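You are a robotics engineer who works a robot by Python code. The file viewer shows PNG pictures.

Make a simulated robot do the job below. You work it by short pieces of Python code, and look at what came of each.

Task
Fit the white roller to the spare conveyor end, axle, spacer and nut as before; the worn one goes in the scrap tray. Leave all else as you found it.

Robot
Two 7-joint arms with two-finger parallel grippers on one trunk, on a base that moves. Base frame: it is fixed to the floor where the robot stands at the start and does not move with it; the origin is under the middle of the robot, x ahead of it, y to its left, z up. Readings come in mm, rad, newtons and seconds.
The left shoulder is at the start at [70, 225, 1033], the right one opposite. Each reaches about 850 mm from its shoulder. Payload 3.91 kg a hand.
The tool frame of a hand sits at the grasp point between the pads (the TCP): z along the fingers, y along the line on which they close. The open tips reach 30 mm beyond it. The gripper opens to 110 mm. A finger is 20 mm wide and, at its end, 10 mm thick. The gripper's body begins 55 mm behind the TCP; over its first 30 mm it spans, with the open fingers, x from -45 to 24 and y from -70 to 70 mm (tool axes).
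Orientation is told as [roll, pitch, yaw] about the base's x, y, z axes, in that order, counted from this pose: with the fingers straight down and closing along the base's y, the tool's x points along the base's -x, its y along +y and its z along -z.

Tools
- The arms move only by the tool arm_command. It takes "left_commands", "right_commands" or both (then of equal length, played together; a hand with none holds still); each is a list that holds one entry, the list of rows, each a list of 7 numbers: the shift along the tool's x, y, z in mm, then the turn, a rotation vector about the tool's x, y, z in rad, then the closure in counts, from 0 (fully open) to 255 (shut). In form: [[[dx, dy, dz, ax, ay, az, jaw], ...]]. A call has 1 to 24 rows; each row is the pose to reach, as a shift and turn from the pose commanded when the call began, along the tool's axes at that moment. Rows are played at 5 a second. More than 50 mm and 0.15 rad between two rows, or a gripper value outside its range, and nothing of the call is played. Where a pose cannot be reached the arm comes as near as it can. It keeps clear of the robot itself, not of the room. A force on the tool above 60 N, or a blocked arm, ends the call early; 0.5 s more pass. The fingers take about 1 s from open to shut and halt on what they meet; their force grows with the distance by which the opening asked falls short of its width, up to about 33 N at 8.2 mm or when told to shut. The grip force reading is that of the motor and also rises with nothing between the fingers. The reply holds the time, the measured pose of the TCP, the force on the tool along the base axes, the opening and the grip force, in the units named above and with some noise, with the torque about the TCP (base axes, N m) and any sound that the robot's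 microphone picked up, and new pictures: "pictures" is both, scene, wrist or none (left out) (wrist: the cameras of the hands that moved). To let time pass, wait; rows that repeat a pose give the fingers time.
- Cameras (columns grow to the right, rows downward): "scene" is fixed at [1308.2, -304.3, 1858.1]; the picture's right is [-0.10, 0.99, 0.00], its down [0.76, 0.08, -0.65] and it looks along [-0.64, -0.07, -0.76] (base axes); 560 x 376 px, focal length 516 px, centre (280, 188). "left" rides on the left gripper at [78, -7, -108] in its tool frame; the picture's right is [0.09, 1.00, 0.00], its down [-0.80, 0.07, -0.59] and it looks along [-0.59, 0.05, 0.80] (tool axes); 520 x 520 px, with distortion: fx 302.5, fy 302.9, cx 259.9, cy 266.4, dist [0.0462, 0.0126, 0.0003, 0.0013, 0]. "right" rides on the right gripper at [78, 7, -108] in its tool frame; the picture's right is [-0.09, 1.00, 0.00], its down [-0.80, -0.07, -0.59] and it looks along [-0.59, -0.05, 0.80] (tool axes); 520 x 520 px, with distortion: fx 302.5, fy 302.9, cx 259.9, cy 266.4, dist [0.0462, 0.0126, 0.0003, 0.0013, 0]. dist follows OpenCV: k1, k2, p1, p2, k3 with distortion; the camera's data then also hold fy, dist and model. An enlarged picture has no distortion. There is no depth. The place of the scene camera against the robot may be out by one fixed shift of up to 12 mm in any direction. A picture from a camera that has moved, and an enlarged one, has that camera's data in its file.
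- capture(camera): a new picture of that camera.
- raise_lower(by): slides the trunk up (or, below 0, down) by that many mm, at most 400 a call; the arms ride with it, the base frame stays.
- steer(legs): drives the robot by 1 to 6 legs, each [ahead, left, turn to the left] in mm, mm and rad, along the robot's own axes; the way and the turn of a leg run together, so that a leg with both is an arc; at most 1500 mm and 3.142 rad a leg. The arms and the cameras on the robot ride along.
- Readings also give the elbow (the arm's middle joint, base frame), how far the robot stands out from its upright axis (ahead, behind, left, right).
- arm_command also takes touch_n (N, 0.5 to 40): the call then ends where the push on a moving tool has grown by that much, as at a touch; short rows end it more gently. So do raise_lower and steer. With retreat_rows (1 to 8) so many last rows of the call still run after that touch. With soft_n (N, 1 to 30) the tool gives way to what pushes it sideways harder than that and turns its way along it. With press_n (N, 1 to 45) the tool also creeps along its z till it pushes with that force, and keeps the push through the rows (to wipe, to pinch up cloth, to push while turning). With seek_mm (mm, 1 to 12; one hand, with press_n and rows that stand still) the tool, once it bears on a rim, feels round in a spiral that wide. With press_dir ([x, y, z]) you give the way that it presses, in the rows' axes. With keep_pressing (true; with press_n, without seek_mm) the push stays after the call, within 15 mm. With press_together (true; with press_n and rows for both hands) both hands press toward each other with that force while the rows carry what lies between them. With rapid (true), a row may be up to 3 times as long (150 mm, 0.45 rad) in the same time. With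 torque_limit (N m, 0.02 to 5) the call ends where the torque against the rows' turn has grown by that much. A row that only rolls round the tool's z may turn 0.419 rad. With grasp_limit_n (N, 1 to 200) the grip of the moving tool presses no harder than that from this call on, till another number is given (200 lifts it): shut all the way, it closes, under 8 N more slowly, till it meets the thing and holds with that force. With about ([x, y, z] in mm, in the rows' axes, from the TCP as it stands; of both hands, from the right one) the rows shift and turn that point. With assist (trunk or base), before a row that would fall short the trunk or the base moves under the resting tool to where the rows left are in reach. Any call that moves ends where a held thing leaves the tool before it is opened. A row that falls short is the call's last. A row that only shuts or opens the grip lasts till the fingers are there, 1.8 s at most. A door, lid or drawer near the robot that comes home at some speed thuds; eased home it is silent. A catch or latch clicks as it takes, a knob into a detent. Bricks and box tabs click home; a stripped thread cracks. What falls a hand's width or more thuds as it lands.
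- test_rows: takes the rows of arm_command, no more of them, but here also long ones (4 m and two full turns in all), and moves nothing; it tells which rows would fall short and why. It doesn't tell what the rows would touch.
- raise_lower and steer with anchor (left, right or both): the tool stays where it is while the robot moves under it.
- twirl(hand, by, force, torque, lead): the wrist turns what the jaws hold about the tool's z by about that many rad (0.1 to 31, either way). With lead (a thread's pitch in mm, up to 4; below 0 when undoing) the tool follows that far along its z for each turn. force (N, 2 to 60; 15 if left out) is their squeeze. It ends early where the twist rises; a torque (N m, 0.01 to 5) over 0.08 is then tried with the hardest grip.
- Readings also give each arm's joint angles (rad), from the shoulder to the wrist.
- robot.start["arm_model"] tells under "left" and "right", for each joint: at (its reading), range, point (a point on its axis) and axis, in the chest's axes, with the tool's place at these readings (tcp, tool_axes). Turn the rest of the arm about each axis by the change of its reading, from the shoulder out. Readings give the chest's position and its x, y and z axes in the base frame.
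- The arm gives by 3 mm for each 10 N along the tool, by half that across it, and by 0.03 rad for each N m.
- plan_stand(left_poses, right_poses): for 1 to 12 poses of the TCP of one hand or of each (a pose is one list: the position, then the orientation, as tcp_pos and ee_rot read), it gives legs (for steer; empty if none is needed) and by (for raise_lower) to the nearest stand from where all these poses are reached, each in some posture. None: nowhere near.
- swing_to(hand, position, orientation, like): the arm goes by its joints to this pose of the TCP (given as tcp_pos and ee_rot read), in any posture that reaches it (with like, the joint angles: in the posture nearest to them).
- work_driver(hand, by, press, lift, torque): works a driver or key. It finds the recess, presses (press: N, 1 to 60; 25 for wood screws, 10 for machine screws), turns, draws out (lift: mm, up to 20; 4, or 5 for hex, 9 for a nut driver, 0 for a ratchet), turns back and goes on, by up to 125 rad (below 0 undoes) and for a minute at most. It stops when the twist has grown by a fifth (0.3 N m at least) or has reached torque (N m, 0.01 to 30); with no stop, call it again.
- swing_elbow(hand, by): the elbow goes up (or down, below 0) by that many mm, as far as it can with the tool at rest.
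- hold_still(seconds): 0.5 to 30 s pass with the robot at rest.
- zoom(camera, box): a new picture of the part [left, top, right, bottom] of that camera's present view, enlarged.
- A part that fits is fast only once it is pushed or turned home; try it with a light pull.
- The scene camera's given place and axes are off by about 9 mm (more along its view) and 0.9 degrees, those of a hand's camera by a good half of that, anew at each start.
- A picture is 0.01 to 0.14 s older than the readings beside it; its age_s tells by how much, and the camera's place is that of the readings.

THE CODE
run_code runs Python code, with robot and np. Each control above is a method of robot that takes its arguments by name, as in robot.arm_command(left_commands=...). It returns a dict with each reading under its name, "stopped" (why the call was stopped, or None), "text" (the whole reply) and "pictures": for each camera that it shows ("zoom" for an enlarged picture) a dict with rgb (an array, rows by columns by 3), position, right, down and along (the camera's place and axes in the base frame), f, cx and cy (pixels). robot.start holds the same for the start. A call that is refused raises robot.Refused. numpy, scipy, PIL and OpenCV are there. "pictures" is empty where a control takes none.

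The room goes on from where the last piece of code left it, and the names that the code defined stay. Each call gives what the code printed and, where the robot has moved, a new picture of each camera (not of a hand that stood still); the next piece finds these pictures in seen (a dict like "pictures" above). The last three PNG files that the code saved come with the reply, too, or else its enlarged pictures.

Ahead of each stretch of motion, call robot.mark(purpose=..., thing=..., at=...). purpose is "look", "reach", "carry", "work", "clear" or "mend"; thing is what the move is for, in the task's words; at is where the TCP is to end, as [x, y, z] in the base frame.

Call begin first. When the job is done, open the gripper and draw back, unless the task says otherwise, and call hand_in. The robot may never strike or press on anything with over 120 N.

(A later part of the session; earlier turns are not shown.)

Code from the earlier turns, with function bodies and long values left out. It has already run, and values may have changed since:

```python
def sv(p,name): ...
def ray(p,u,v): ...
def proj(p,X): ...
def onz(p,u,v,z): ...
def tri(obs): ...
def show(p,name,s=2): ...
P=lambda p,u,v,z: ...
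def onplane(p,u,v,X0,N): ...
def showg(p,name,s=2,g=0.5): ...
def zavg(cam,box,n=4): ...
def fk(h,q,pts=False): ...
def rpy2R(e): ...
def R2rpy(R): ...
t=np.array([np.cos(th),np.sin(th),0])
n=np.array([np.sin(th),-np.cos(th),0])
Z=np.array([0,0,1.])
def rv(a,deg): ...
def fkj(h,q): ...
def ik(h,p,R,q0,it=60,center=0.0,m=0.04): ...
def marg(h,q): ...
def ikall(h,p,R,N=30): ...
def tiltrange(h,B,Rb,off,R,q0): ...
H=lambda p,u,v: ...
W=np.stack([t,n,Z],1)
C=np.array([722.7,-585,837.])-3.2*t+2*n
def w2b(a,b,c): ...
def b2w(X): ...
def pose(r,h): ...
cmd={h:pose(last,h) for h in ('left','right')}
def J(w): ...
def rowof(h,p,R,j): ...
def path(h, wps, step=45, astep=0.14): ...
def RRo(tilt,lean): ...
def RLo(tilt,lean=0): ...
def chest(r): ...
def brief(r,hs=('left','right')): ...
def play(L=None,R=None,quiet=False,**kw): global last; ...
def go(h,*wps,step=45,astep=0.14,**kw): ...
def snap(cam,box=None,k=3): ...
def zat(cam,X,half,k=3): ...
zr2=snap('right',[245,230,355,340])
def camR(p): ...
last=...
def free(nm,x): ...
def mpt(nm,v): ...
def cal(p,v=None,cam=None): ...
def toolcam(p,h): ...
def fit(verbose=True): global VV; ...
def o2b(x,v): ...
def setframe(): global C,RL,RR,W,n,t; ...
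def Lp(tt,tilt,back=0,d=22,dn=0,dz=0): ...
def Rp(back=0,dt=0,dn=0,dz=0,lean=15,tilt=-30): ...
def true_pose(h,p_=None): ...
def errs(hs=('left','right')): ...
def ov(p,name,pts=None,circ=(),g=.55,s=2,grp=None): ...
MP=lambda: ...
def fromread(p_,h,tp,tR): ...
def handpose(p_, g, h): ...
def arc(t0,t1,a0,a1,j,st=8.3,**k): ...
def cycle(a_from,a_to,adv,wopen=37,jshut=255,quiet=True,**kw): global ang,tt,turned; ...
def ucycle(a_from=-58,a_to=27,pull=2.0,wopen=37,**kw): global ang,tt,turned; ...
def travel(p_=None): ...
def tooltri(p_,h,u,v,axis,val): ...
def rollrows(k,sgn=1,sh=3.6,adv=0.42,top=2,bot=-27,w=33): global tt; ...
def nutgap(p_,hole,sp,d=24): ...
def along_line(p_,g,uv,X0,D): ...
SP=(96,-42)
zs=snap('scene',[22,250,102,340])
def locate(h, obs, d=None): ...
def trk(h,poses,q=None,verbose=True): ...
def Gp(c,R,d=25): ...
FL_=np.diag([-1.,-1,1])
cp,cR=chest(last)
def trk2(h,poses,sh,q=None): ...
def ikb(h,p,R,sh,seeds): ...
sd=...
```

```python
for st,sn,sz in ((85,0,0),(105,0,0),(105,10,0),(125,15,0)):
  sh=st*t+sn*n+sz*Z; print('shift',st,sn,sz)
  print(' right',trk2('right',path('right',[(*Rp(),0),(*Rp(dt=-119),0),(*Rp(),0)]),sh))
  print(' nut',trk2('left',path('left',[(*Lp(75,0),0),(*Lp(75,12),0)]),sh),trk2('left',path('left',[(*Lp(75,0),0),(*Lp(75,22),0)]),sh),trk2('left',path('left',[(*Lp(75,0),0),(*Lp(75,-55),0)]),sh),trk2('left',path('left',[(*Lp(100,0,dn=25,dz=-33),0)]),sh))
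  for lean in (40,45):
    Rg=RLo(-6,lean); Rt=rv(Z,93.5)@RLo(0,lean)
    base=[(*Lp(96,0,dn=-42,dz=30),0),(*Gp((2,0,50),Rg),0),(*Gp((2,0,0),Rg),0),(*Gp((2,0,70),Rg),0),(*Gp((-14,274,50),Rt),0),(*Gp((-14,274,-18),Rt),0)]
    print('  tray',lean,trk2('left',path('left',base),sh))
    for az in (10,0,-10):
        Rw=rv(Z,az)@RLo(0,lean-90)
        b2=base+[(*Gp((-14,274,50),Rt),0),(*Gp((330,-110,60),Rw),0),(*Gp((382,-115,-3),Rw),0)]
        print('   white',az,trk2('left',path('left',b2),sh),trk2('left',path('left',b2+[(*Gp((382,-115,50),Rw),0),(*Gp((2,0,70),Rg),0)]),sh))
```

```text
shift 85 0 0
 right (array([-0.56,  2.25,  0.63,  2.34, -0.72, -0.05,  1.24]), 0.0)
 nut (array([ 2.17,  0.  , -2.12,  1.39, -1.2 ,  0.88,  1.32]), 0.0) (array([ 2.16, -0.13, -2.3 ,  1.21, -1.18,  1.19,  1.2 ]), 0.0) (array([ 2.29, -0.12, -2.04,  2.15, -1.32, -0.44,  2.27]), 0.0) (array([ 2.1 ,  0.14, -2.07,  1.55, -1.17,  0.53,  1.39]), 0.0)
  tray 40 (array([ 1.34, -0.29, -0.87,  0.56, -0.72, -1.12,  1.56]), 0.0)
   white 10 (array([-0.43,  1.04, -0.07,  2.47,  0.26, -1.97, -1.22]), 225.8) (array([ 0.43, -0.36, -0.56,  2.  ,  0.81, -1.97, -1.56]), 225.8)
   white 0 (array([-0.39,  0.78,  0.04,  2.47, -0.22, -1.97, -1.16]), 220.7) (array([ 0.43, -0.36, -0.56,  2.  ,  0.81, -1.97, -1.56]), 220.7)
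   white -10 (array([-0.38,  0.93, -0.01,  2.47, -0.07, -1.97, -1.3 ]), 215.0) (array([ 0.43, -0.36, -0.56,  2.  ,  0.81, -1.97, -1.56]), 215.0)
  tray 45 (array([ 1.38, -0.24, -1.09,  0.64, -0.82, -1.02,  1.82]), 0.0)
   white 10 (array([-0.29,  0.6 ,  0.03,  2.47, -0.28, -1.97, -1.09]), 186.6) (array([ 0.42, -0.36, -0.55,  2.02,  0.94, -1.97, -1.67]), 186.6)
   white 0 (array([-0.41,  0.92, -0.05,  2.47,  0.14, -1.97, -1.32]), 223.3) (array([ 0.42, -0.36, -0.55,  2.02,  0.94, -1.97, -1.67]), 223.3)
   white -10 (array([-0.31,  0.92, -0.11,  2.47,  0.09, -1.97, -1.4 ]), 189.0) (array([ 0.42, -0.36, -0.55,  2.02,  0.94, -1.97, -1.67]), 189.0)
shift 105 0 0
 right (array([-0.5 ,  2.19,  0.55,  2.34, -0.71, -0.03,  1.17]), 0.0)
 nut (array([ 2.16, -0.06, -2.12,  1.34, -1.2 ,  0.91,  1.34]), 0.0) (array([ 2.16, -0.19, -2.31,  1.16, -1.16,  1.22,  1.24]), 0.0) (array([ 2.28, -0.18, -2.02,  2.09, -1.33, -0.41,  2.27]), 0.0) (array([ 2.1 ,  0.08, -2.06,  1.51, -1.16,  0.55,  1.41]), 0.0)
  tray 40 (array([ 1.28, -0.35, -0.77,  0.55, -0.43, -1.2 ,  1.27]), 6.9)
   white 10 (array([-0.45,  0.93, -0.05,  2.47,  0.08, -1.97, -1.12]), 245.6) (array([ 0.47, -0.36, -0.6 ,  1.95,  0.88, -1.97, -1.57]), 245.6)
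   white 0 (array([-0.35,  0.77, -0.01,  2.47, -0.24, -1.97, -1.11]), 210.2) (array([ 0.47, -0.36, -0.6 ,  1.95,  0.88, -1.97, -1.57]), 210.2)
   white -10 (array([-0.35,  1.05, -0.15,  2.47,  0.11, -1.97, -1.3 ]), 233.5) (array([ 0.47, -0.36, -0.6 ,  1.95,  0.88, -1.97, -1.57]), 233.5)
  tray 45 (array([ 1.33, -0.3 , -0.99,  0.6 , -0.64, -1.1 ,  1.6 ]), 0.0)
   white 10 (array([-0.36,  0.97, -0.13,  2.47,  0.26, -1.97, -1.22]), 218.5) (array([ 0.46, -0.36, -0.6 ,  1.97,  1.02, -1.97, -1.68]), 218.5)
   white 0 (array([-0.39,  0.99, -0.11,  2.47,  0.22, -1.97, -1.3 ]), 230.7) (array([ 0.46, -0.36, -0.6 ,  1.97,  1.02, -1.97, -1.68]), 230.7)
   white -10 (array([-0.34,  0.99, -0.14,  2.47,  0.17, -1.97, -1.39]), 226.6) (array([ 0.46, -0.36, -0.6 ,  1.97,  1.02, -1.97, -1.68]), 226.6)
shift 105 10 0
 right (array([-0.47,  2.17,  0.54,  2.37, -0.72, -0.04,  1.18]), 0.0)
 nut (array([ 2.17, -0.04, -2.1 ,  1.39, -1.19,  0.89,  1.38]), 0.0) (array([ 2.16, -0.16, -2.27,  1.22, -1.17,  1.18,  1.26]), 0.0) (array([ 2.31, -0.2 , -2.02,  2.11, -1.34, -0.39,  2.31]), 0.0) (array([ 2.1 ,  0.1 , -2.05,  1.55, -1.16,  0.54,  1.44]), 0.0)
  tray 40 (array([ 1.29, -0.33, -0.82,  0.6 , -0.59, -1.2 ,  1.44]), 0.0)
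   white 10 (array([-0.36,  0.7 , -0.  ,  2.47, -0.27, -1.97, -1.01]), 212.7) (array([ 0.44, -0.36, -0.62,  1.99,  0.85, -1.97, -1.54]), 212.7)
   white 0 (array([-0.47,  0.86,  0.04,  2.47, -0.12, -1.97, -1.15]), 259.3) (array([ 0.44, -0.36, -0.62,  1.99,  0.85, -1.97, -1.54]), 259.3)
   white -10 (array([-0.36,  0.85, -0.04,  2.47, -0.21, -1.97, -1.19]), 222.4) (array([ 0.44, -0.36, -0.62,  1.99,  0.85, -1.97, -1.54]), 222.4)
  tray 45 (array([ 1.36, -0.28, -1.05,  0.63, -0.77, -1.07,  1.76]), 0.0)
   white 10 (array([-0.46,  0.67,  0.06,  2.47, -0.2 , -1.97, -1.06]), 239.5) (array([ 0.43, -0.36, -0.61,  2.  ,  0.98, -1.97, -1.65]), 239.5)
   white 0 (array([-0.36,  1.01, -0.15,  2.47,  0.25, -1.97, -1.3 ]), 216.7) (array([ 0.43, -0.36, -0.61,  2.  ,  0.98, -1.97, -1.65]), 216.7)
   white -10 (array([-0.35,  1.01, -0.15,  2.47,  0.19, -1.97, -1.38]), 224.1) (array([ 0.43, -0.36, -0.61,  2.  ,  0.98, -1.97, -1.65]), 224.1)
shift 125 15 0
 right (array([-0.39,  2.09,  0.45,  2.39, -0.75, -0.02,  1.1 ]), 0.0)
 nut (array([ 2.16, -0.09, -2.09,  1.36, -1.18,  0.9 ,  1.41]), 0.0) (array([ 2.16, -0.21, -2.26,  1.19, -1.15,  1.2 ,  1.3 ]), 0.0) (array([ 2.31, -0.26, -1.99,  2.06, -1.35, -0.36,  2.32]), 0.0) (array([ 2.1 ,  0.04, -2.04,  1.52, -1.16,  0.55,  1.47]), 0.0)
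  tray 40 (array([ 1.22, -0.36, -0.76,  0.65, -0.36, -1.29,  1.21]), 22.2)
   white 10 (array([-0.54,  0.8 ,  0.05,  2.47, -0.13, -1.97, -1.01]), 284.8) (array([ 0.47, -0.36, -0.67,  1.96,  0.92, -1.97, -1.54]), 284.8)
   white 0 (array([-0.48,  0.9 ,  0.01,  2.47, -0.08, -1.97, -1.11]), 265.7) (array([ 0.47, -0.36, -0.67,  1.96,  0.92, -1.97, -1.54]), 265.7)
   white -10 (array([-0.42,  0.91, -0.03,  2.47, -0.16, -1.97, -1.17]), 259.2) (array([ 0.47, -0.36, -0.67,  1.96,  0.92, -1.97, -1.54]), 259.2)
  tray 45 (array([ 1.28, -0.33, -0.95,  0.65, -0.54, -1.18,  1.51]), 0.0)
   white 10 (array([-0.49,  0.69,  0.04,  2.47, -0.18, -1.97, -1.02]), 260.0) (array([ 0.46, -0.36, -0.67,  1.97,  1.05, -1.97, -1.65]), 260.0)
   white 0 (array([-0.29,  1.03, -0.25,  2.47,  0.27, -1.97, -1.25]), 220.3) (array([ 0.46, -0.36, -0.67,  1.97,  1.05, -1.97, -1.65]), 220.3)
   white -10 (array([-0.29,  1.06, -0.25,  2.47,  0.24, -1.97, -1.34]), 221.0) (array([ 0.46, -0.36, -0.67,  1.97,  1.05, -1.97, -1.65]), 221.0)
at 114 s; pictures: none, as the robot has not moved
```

```python
lean=40; Rg=RLo(-6,lean); Rt=rv(Z,93.5)@RLo(0,lean); Rw=RLo(0,lean-90)
pv=lambda p,R:[*map(float,p),*map(float,R2rpy(R))]
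print(robot.plan_stand(left_poses=[pv(*Gp((382,-115,-3),Rw)),pv(*Gp((382,-115,40),Rw)),pv(*Gp((-14,274,-18),Rt)),pv(*Gp((2,0,0),Rg))],right_poses=[pv(*Rp()),pv(*Rp(dt=-119))])['text'])
base=[(*Lp(96,0,dn=-42,dz=30),0),(*Gp((2,0,50),Rg),0),(*Gp((2,0,0),Rg),0),(*Gp((2,0,70),Rg),0),(*Gp((-14,274,50),Rt),0),(*Gp((-14,274,-18),Rt),0),(*Gp((-14,274,50),Rt),0),(*Gp((330,-110,60),Rw),0),(*Gp((382,-115,-3),Rw),0)]
print(robot.test_rows(left_commands=[[rowof('left',*x) for x in base]],right_commands=[[rowof('right',*Rp(dt=-119),255)]*len(base)])['text'])
```

```text
legs: [[75.0, -75.0, 0.0]]
by: 100.0
left hand would fall short: row 9 (row 9: joint 3, 5 at its end (1 is at the shoulder); short by 66.0 mm and 0.0 rad; the last pose is in reach with the trunk moved by 250.0 mm; with assist the robot looks for a place from which the rows are in reach)
at 114 s; pictures: scene
```

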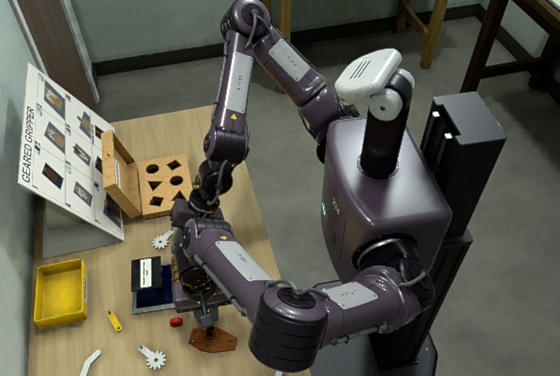

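```python
robot.mark(purpose='reach',thing='worn roller',at=Gp((2,0,45),Rg)[0].tolist())
r=go('left',(*Lp(SP[0],0,d=24,dn=SP[1],dz=-12),J(23),2),(*Gp((85,-35,35),RLo(-2,8)),J(58)),(*Gp((8,-5,42),Rg),J(58)))
zl23=snap('left',[130,100,370,340]); ov(zl23,'a.png',MP())
robot.mark(purpose='work',thing='axle',at=Rp(dt=-118.5)[0].tolist())
r=go('right',(*Rp(dt=-118.5,dn=-0.2),255,8),touch_n=7); errs()
zl24=snap('left',[130,100,370,340]); ov(zl24,'b.png',MP())
zs2=snap('scene',[150,225,215,285]); showg(zs2,'c.png')
```

```text
t=116.7 stopped=None
 left w=[25.  -8.1 61.1] F=[-0.4 -0.6 -0.2] M=[-0.    0.01 -0.01] grip 57.5/0.0 q=[ 2.12  0.81 -1.98  2.02 -0.65  0.44  1.41]
  | left joints allow a turn about the tool's z of: [4.538, -1.745]
t=121.9 stopped=None
 right w=[-187.3  -10.9   15.3] F=[0.3 0.4 0.5] M=[-0.02  0.02  0.03] grip 23.1/33.0 q=[-0.65  2.02  0.76  2.34 -0.89 -0.06  1.08]
  | right joints allow a turn about the tool's z of: [1.92, -4.189]
left read-cmd [-0.35 -0.82  0.15] [ 0.001  0.001 -0.002] cam-cmd [0.58 0.17 0.1 ] [ 0.001  0.002 -0.004]
right read-cmd [ 0.67 -1.47 -0.63] [-0.001 -0.004  0.001] cam-cmd [ 0.55 -1.82 -0.07] [-0.002 -0.005  0.002]
at 122 s; pictures: scene, right, left, a.png, b.png, c.png
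```

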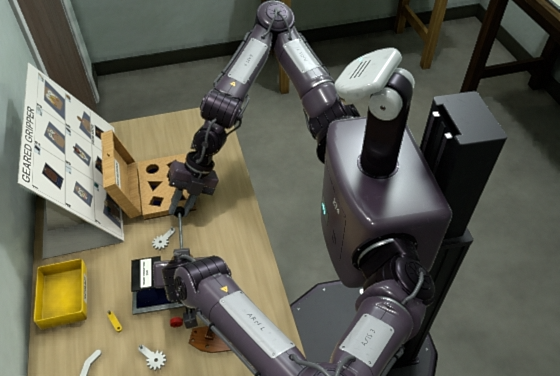

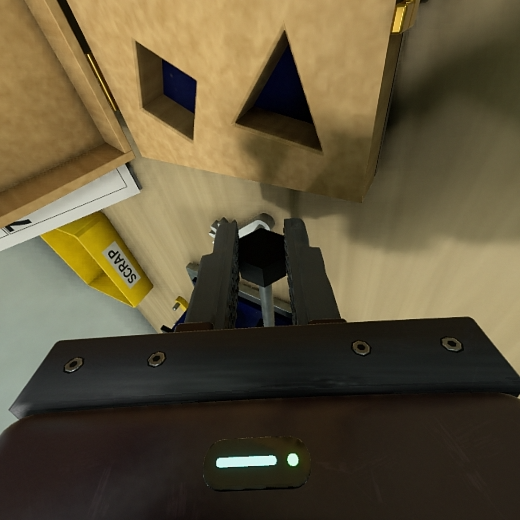

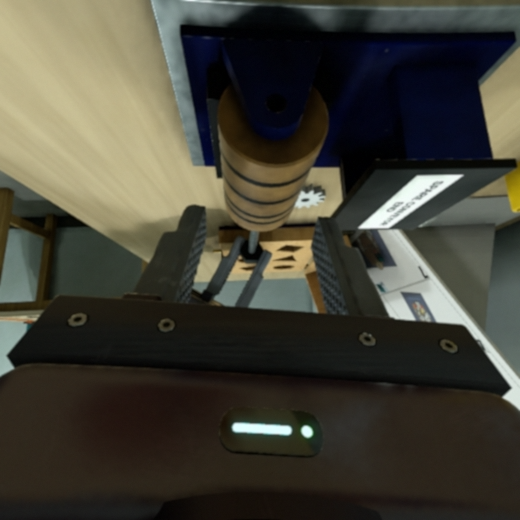

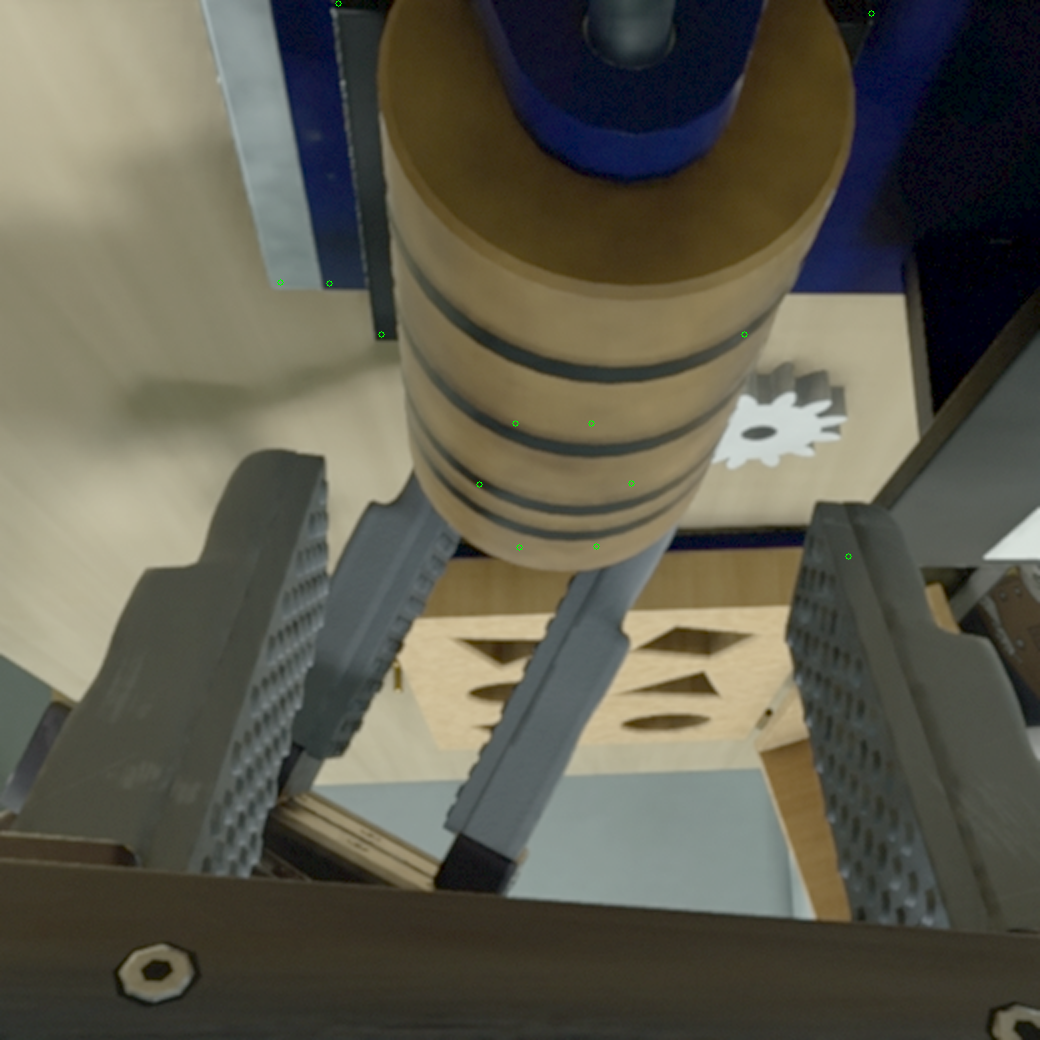

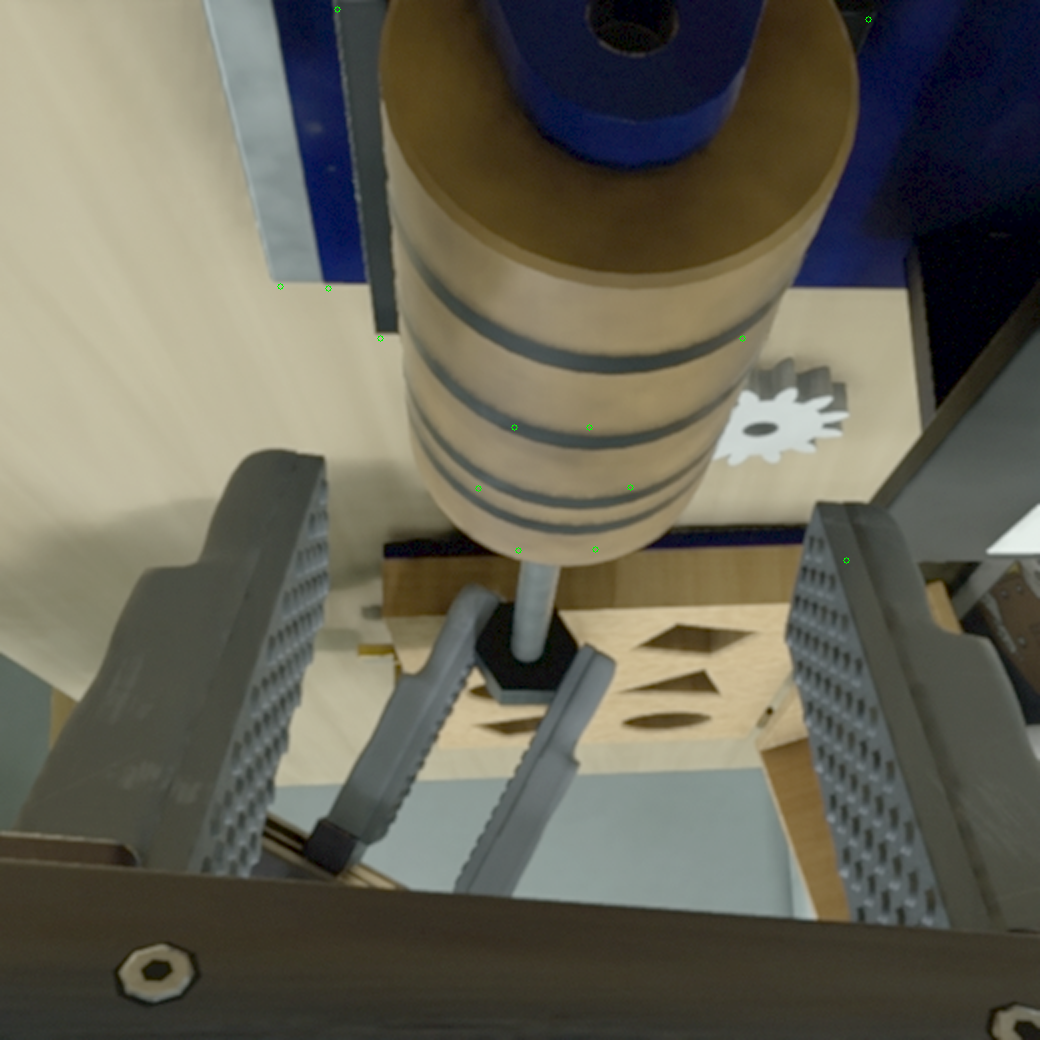

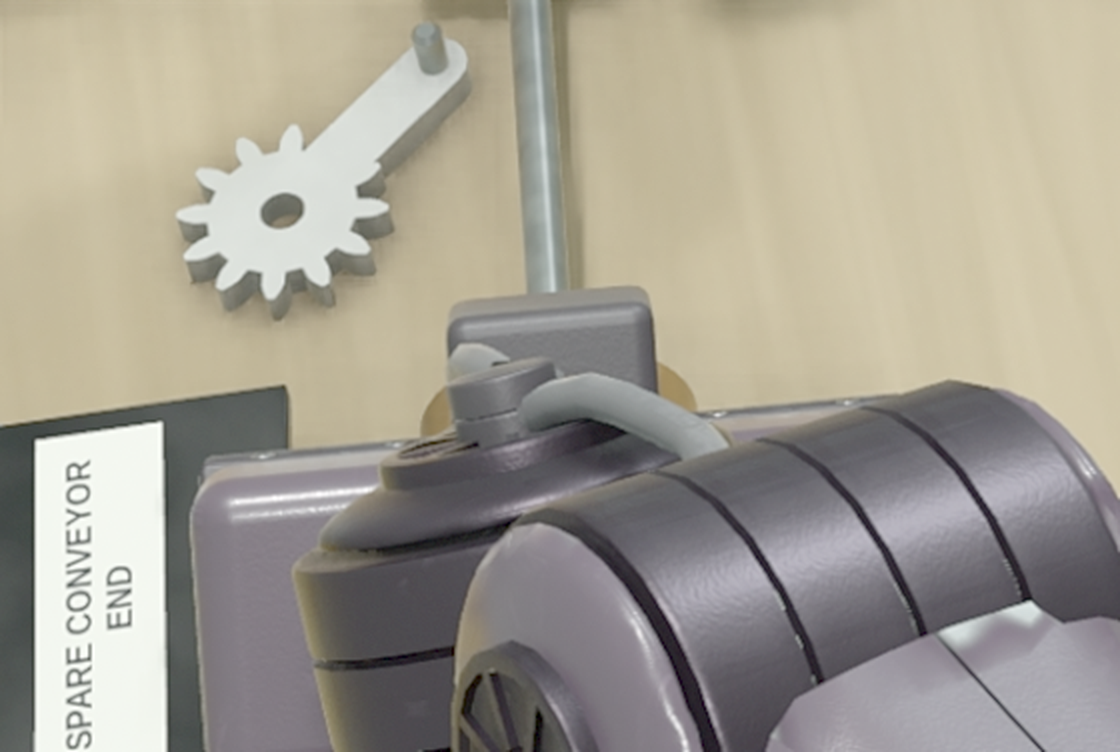

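```python
zl25=snap('left',[140,0,520,260]); ov(zl25,'a.png',MP())
```

```text
at 122 s; pictures: a.png
```

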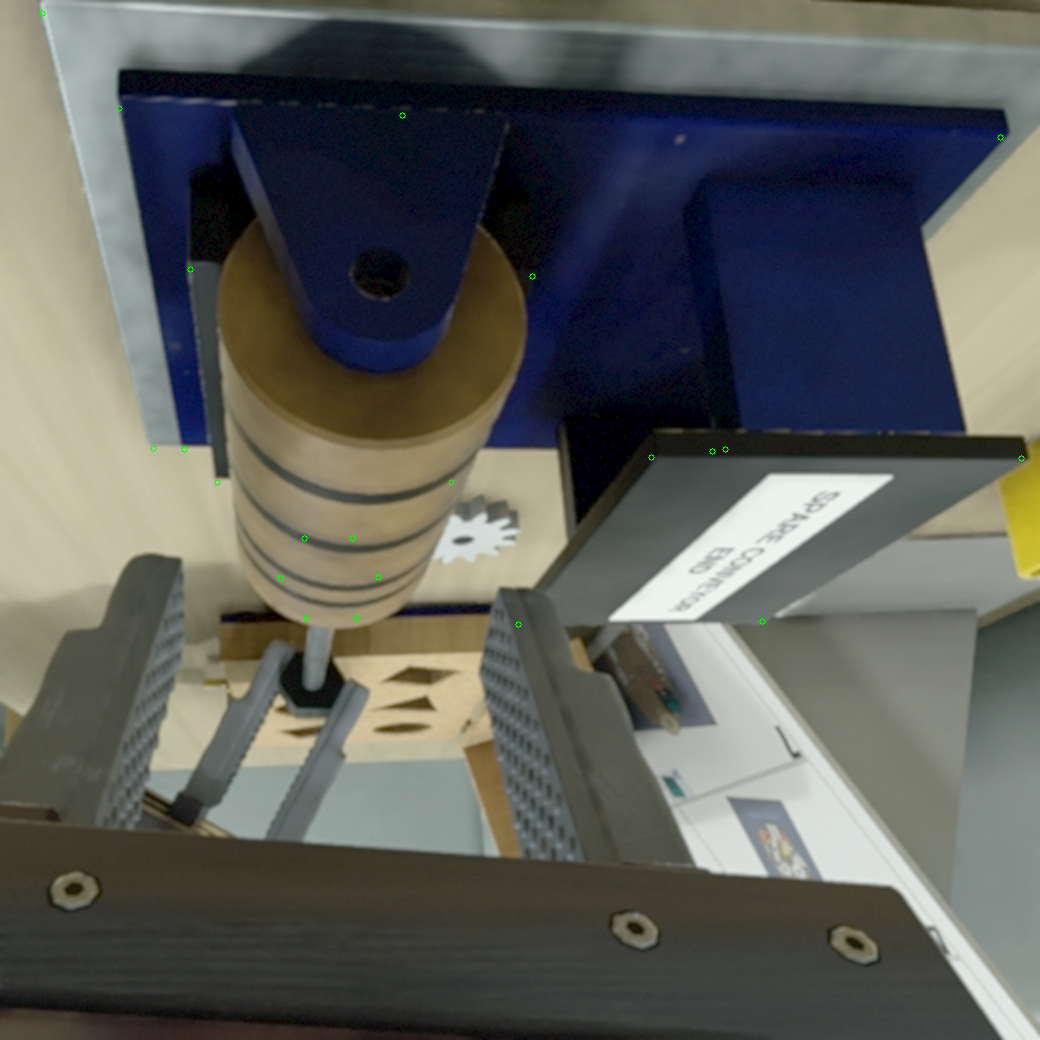

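```python
lp=locate('left',[(zl25,{'S+n':(42,3),'B+n':(120,97),'B+f':(1009,132),'S-n':(147,445),'B-n':(181,445),'R+n':(188,261),'R-n':(215,478),'T+n':(656,456),'T+f':(1029,458),'T-f':(765,622),(50,0,0):(380,274)})]); print(b2w(cmd['left'][0]))
off=b2w(cmd['left'][0])-lp[0]; print('conveyor origin in left command frame',off)
Rg=RLo(-3,40); DG=27.5
gp=lambda dz=0,dt=0,dn=0: Gp(off+[-4.5+dt,dn,dz],Rg,DG)
r=go('left',(*gp(22,1,-1.2),J(56),2),(*gp(),J(56),3),touch_n=5)
zl26=snap('left',[140,60,420,340]); ov(zl26,'a.png',MP())
if not r['stopped']:
    r=go('left',(None,None,255))
    zl27=snap('left',[140,60,420,340]); ov(zl27,'b.png',MP())
```

```text
left tcp in conveyor [22.74 -6.84 60.56] yaw -0.0055 res [-0.51 -0.7  -0.43  0.13 -0.08  0.27  0.89 -0.04  0.16  0.34  0.31  0.4   0.15  0.31  0.26 -0.03 -0.04  0.01 -0.51 -0.17  0.05 -0.45] sd [0.113 0.102 0.099 0.002]
[24.07  -7.002 61.046]
conveyor origin in left command frame [ 1.33  -0.16   0.481]
t=124.5 stopped=None
 left w=[13.6 -1.9 21.3] F=[1.6 0.  0.3] M=[ 0.01 -0.02  0.  ] grip 57.5/0.1 q=[ 2.02  0.76 -2.    1.97 -0.62  0.41  1.39]
  | left joints allow a turn about the tool's z of: [4.538, -1.745]
t=126.0 stopped=None
 left w=[15.2 -1.4 21.1] F=[-1.3 -0.6  0.2] M=[-0.02 -0.06  0.02] grip 49.2/32.8 q=[ 2.02  0.76 -2.    1.96 -0.62  0.42  1.39]
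  | left joints allow a turn about the tool's z of: [4.538, -1.745]
at 126 s; pictures: scene, left, a.png, b.png
```

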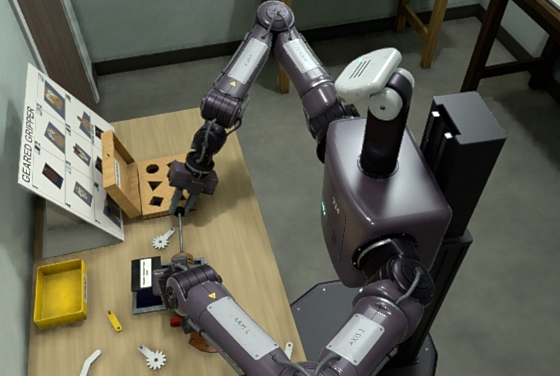

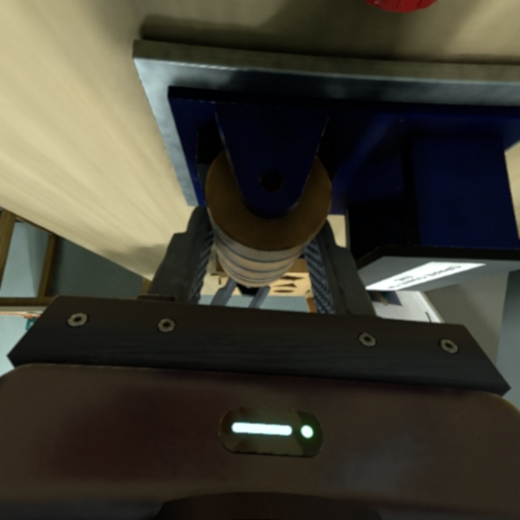

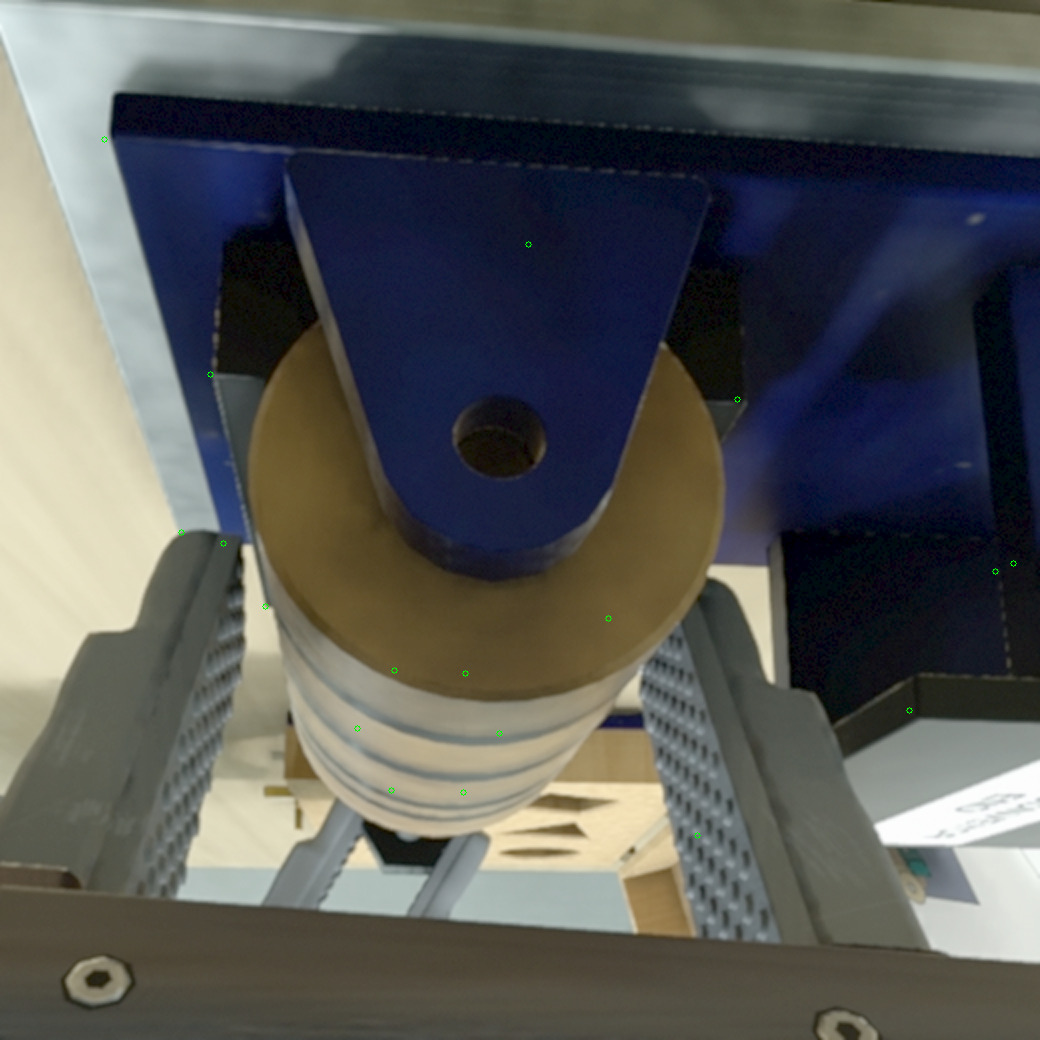

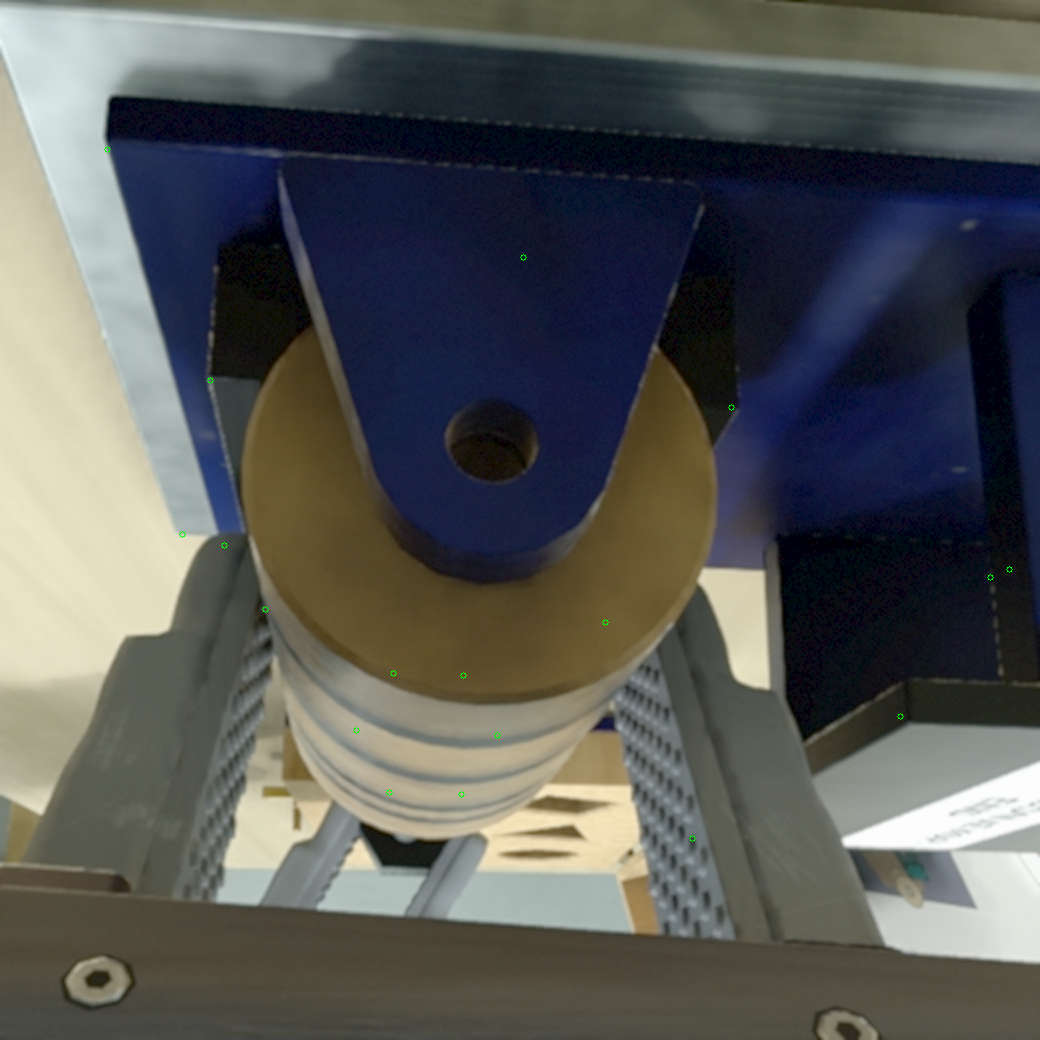

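```python
Rt=rv(Z,93.5)@RLo(0,35); TR=np.array([-14,274+4.5,0])
robot.mark(purpose='carry',thing='worn roller',at=Gp(TR+[0,0,-15],Rt,DG)[0].tolist())
r=go('left',(*gp(14),255,3),touch_n=7); brief(r,('right',))
if not r['stopped']:
    pp=path('left',[(*gp(42),255,2),(*Gp((-4,10,68),rv(Z,5)@Rg,DG),255),(*Gp((-12,215,68),rv(Z,85)@RLo(0,35),DG),255),(*Gp(TR+[0,0,35],Rt,DG),255,3)])
    r=play(L=pp); errs()
    zs3=snap('scene',[22,225,182,340]); ov(zs3,'a.png',None,g=.7)
```

```text
t=126.9 stopped=None
 left w=[14.2 -1.3 34.8] F=[-1.4  0.4 -0.7] M=[-0.03 -0.02 -0.03] grip 49.2/32.9 q=[ 2.06  0.76 -2.    1.96 -0.62  0.44  1.41]
  | left joints allow a turn about the tool's z of: [4.538, -1.745]
t=126.9 stopped=None
 right w=[-187.5  -10.9   15.5] F=[ 0.  -0.9  0.1] M=[ 0.02 -0.   -0.03] grip 23.1/32.6 q=[-0.65  2.02  0.76  2.34 -0.89 -0.06  1.08]
  | left joints allow a turn about the tool's z of: [4.538, -1.745]
t=131.4 stopped=None
 left w=[-17.6 261.5  57.3] F=[-0.4 -0.1 -1.4] M=[ 0.02 -0.03  0.  ] grip 49.2/33.1 q=[ 1.89 -0.19 -2.02  0.64 -1.13  0.11  2.54]
  | left joints allow a turn about the tool's z of: [5.934, -2.967]
left read-cmd [-2.67 -1.27 -0.23] [ 0.004  0.003 -0.001] cam-cmd [-0.2   0.86  0.44] [ 0.004  0.004 -0.003]
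right read-cmd [ 0.28 -1.57 -0.73] [-0.001 -0.004 -0.001] cam-cmd [ 0.16 -1.9  -0.14] [-0.002 -0.004  0.001]
at 131 s; pictures: scene, left, a.png
```

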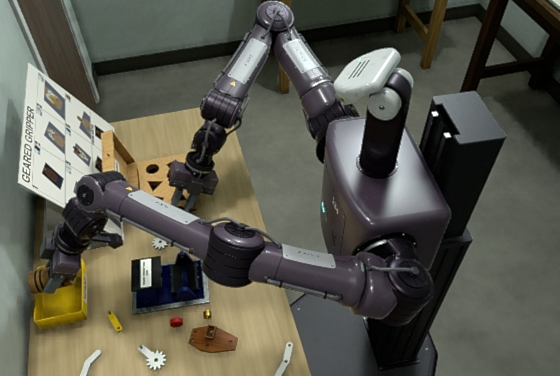

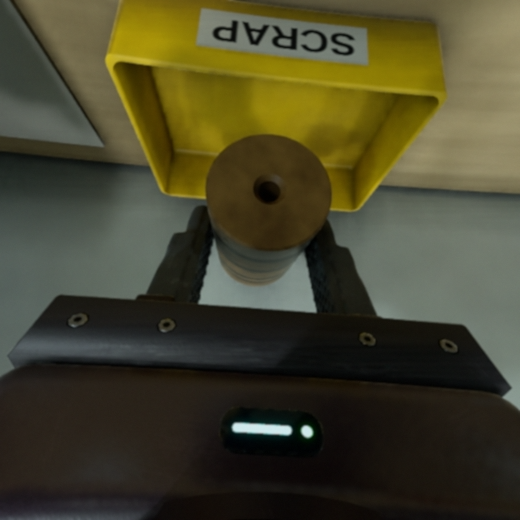

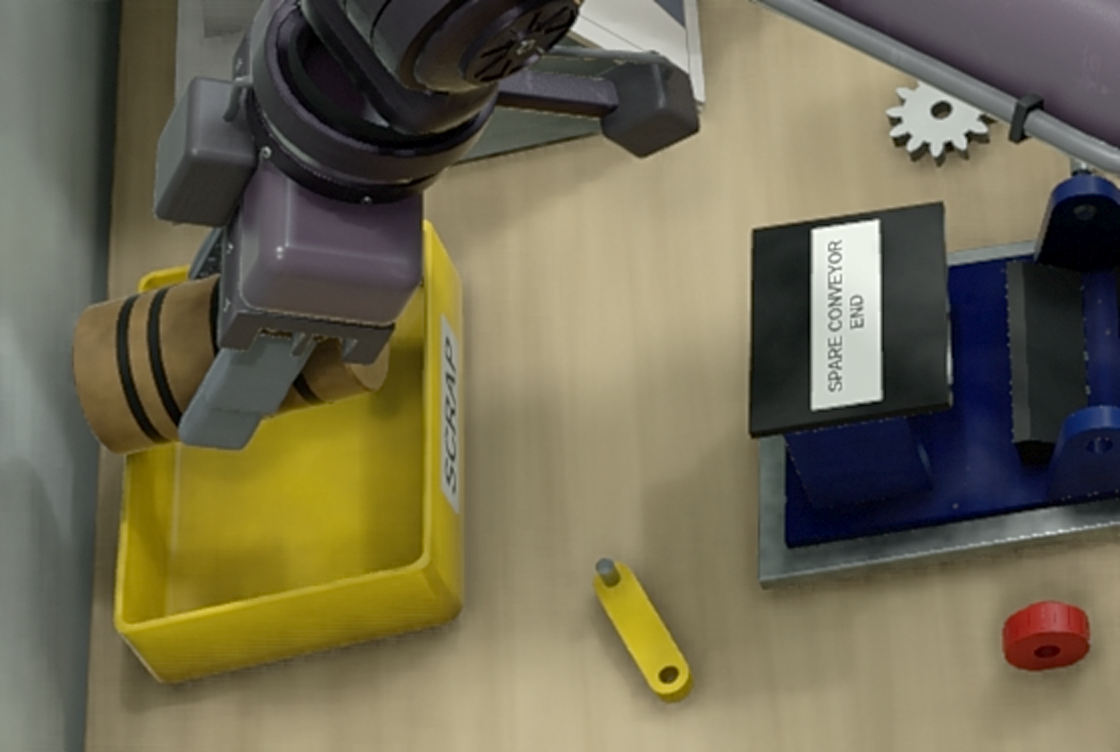

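```python
L6=snap('left'); zl28=snap('left',[140,60,420,340]); showg(zl28,'a.png')
Xs=[]
for a,b in (((682,513),(446,95)),((284,598),(356,211)),((314,146),(164,194)),((682,72),(106,59))):
    X,e=tri([H(cal(zs),*a),(cal(L6),*b)]); print(b2w(X),e); Xs.append(b2w(X))
tc=np.mean(Xs,0); print(tc)
if np.linalg.norm(tc[:2]-[-14,274])<5:
    TR=np.array([tc[0],tc[1]+4.0,0])
    r=go('left',(*Gp(TR+[0,0,22],Rt,DG),255),(*Gp(TR+[0,0,-21],Rt,DG),255,8),touch_n=3); errs()
    zs3=snap('scene',[22,225,182,340]); ov(zs3,'b.png',None,g=.7)
```

```text
[ 51.79  219.857  -4.787] [0.3, 0.3]
[ 57.913 316.244  -4.717] [0.4, 0.4]
[-78.17  324.648  -4.898] [0.4, 0.4]
[-82.711 227.095  -2.402] [0.0, 0.0]
[-12.794 271.961  -4.201]
resync left 6.8 0.005
t=134.3 stopped=stopped in row 9 (left hand): the force on the tool changed by as much as was asked; the commanded pose now lies on the row's line, as far along as the tool got
 left w=[-13.9 260.7   8.3] F=[ 0.4  0.7 -0.7] M=[ 0.02 -0.01  0.  ] grip 49.2/33.0 q=[ 1.84 -0.15 -2.05  0.74 -1.06  0.05  2.61]
  | left joints allow a turn about the tool's z of: [5.934, -2.967]
  | stopped in row 9 (left hand): the force on the tool changed by as much as was asked; the commanded pose now lies on the row's line, as far along as the tool got
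left read-cmd [0. 0. 0.] [0. 0. 0.] cam-cmd [-1.2   0.79 -0.78] [-0.    -0.001 -0.003]
right read-cmd [ 0.16 -1.5  -0.83] [-0.001 -0.004 -0.002] cam-cmd [ 0.06 -1.85 -0.22] [-0.002 -0.004  0.001]
at 134 s; pictures: scene, left, a.png, b.png
```

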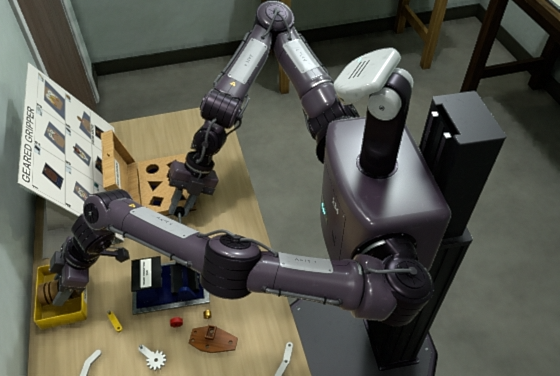

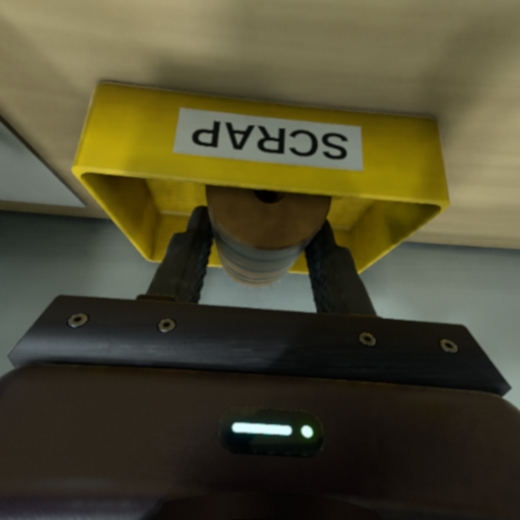

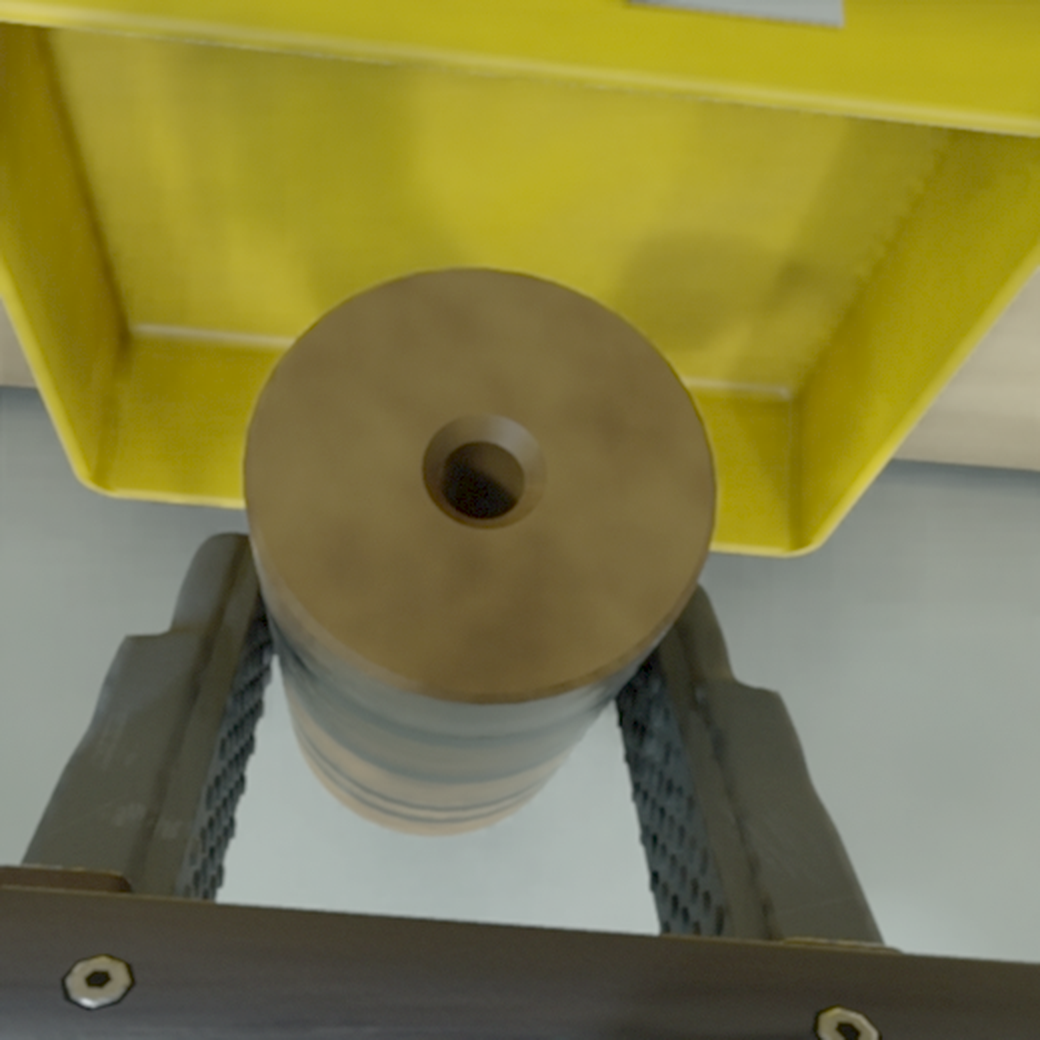

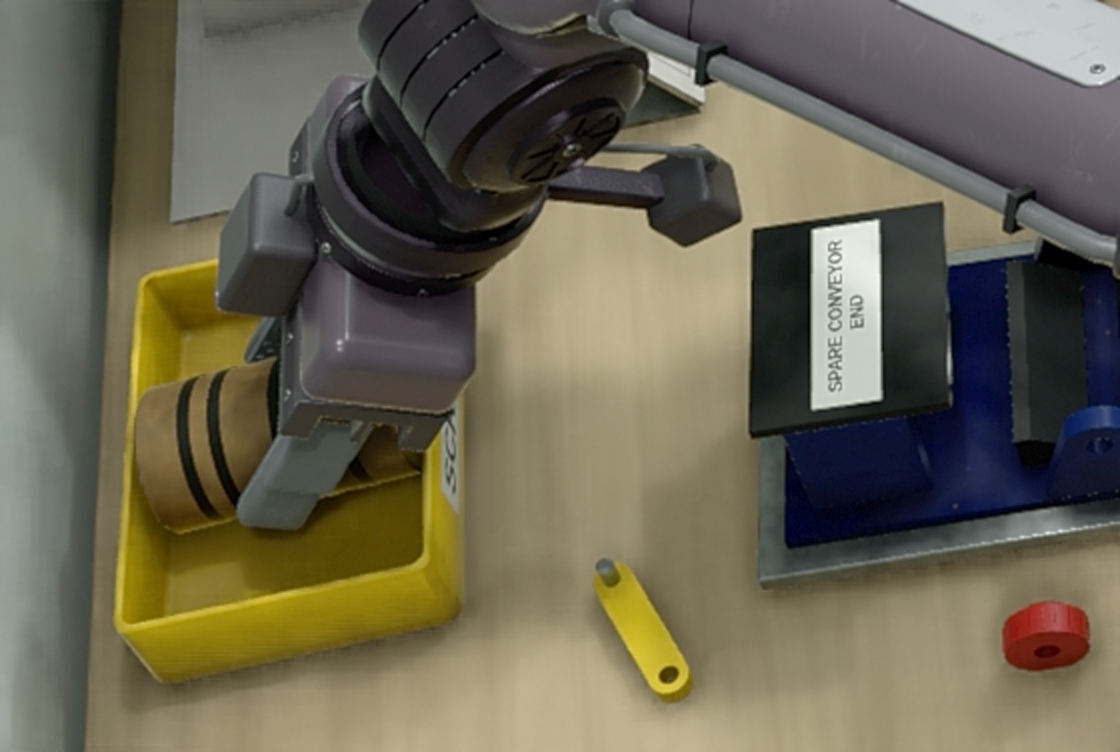

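```python
robot.mark(purpose='clear',thing='worn roller',at=Gp(TR+[0,-15,40],Rt,DG)[0].tolist())
r=go('left',(None,None,J(60)),(*Gp(TR+[0,-12,35],Rt,DG),J(60),3))
Rw=RLo(0,-50)
pp=path('left',[(*Gp((10,190,70),rv(Z,80)@RLo(0,28),DG),J(75)),(*Gp((130,-20,70),rv(Z,20)@RLo(0,-20),DG),J(75)),(*Gp((215,-115,40),Rw,DG),J(75))])
print(len(pp),robot.test_rows(left_commands=[[rowof('left',*x) for x in pp]])['text'],trk('left',pp))
```

```text
t=136.0 stopped=None
 left w=[-13.6 247.4  57.1] F=[0.3 0.2 0.1] M=[ 0.02  0.05 -0.01] grip 60.1/0.0 q=[ 1.93 -0.11 -1.99  0.82 -1.14  0.04  2.61]
  | left joints allow a turn about the tool's z of: [5.934, -3.142]
17 every row is in reach (array([ 2.64, -0.16, -2.33,  2.13, -1.38,  0.8 ,  1.5 ]), np.float64(0.0), np.float64(0.0))
at 136 s; pictures: scene, left
```

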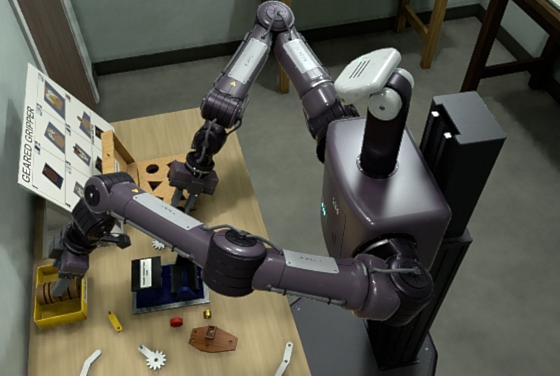

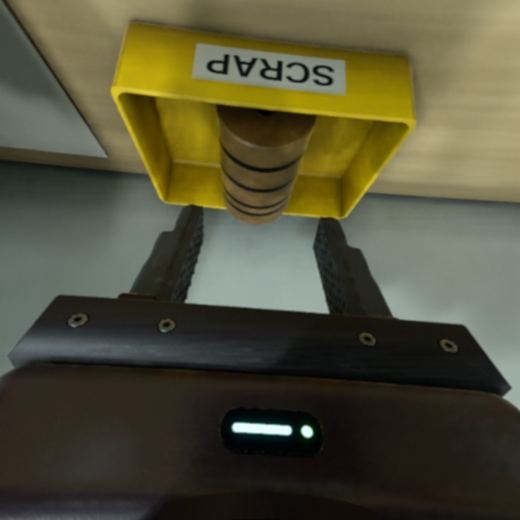

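```python
robot.mark(purpose='reach',thing='white roller',at=Gp((382,-115,-9),Rw,DG)[0].tolist())
r=play(L=pp); errs()
zs4=snap('scene',[160,240,205,270]); showg(zs4,'a.png')
zr11=snap('right',[170,160,350,340]); showg(zr11,'b.png'); print(last['robot x, y, heading'])
```

```text
t=140.2 stopped=None
 left w=[ 194.3 -115.9   56.6] F=[0.6 0.3 0.7] M=[ 0.01 -0.01  0.01] grip 75.1/0.1 q=[ 2.66 -0.16 -2.34  2.15 -1.35  0.8   1.52]
  | left joints allow a turn about the tool's z of: [1.571, -1.396]
left read-cmd [ 0.39 -0.87 -1.08] [-0.003  0.     0.002] cam-cmd [ 0.52  0.79 -0.43] [-0.004 -0.    -0.001]
right read-cmd [ 0.21 -1.7  -0.73] [-0.001 -0.004 -0.002] cam-cmd [ 0.07 -1.95 -0.14] [-0.002 -0.004  0.001]
[589.3, -129.8, -1.3]
at 140 s; pictures: scene, left, a.png, b.png
```

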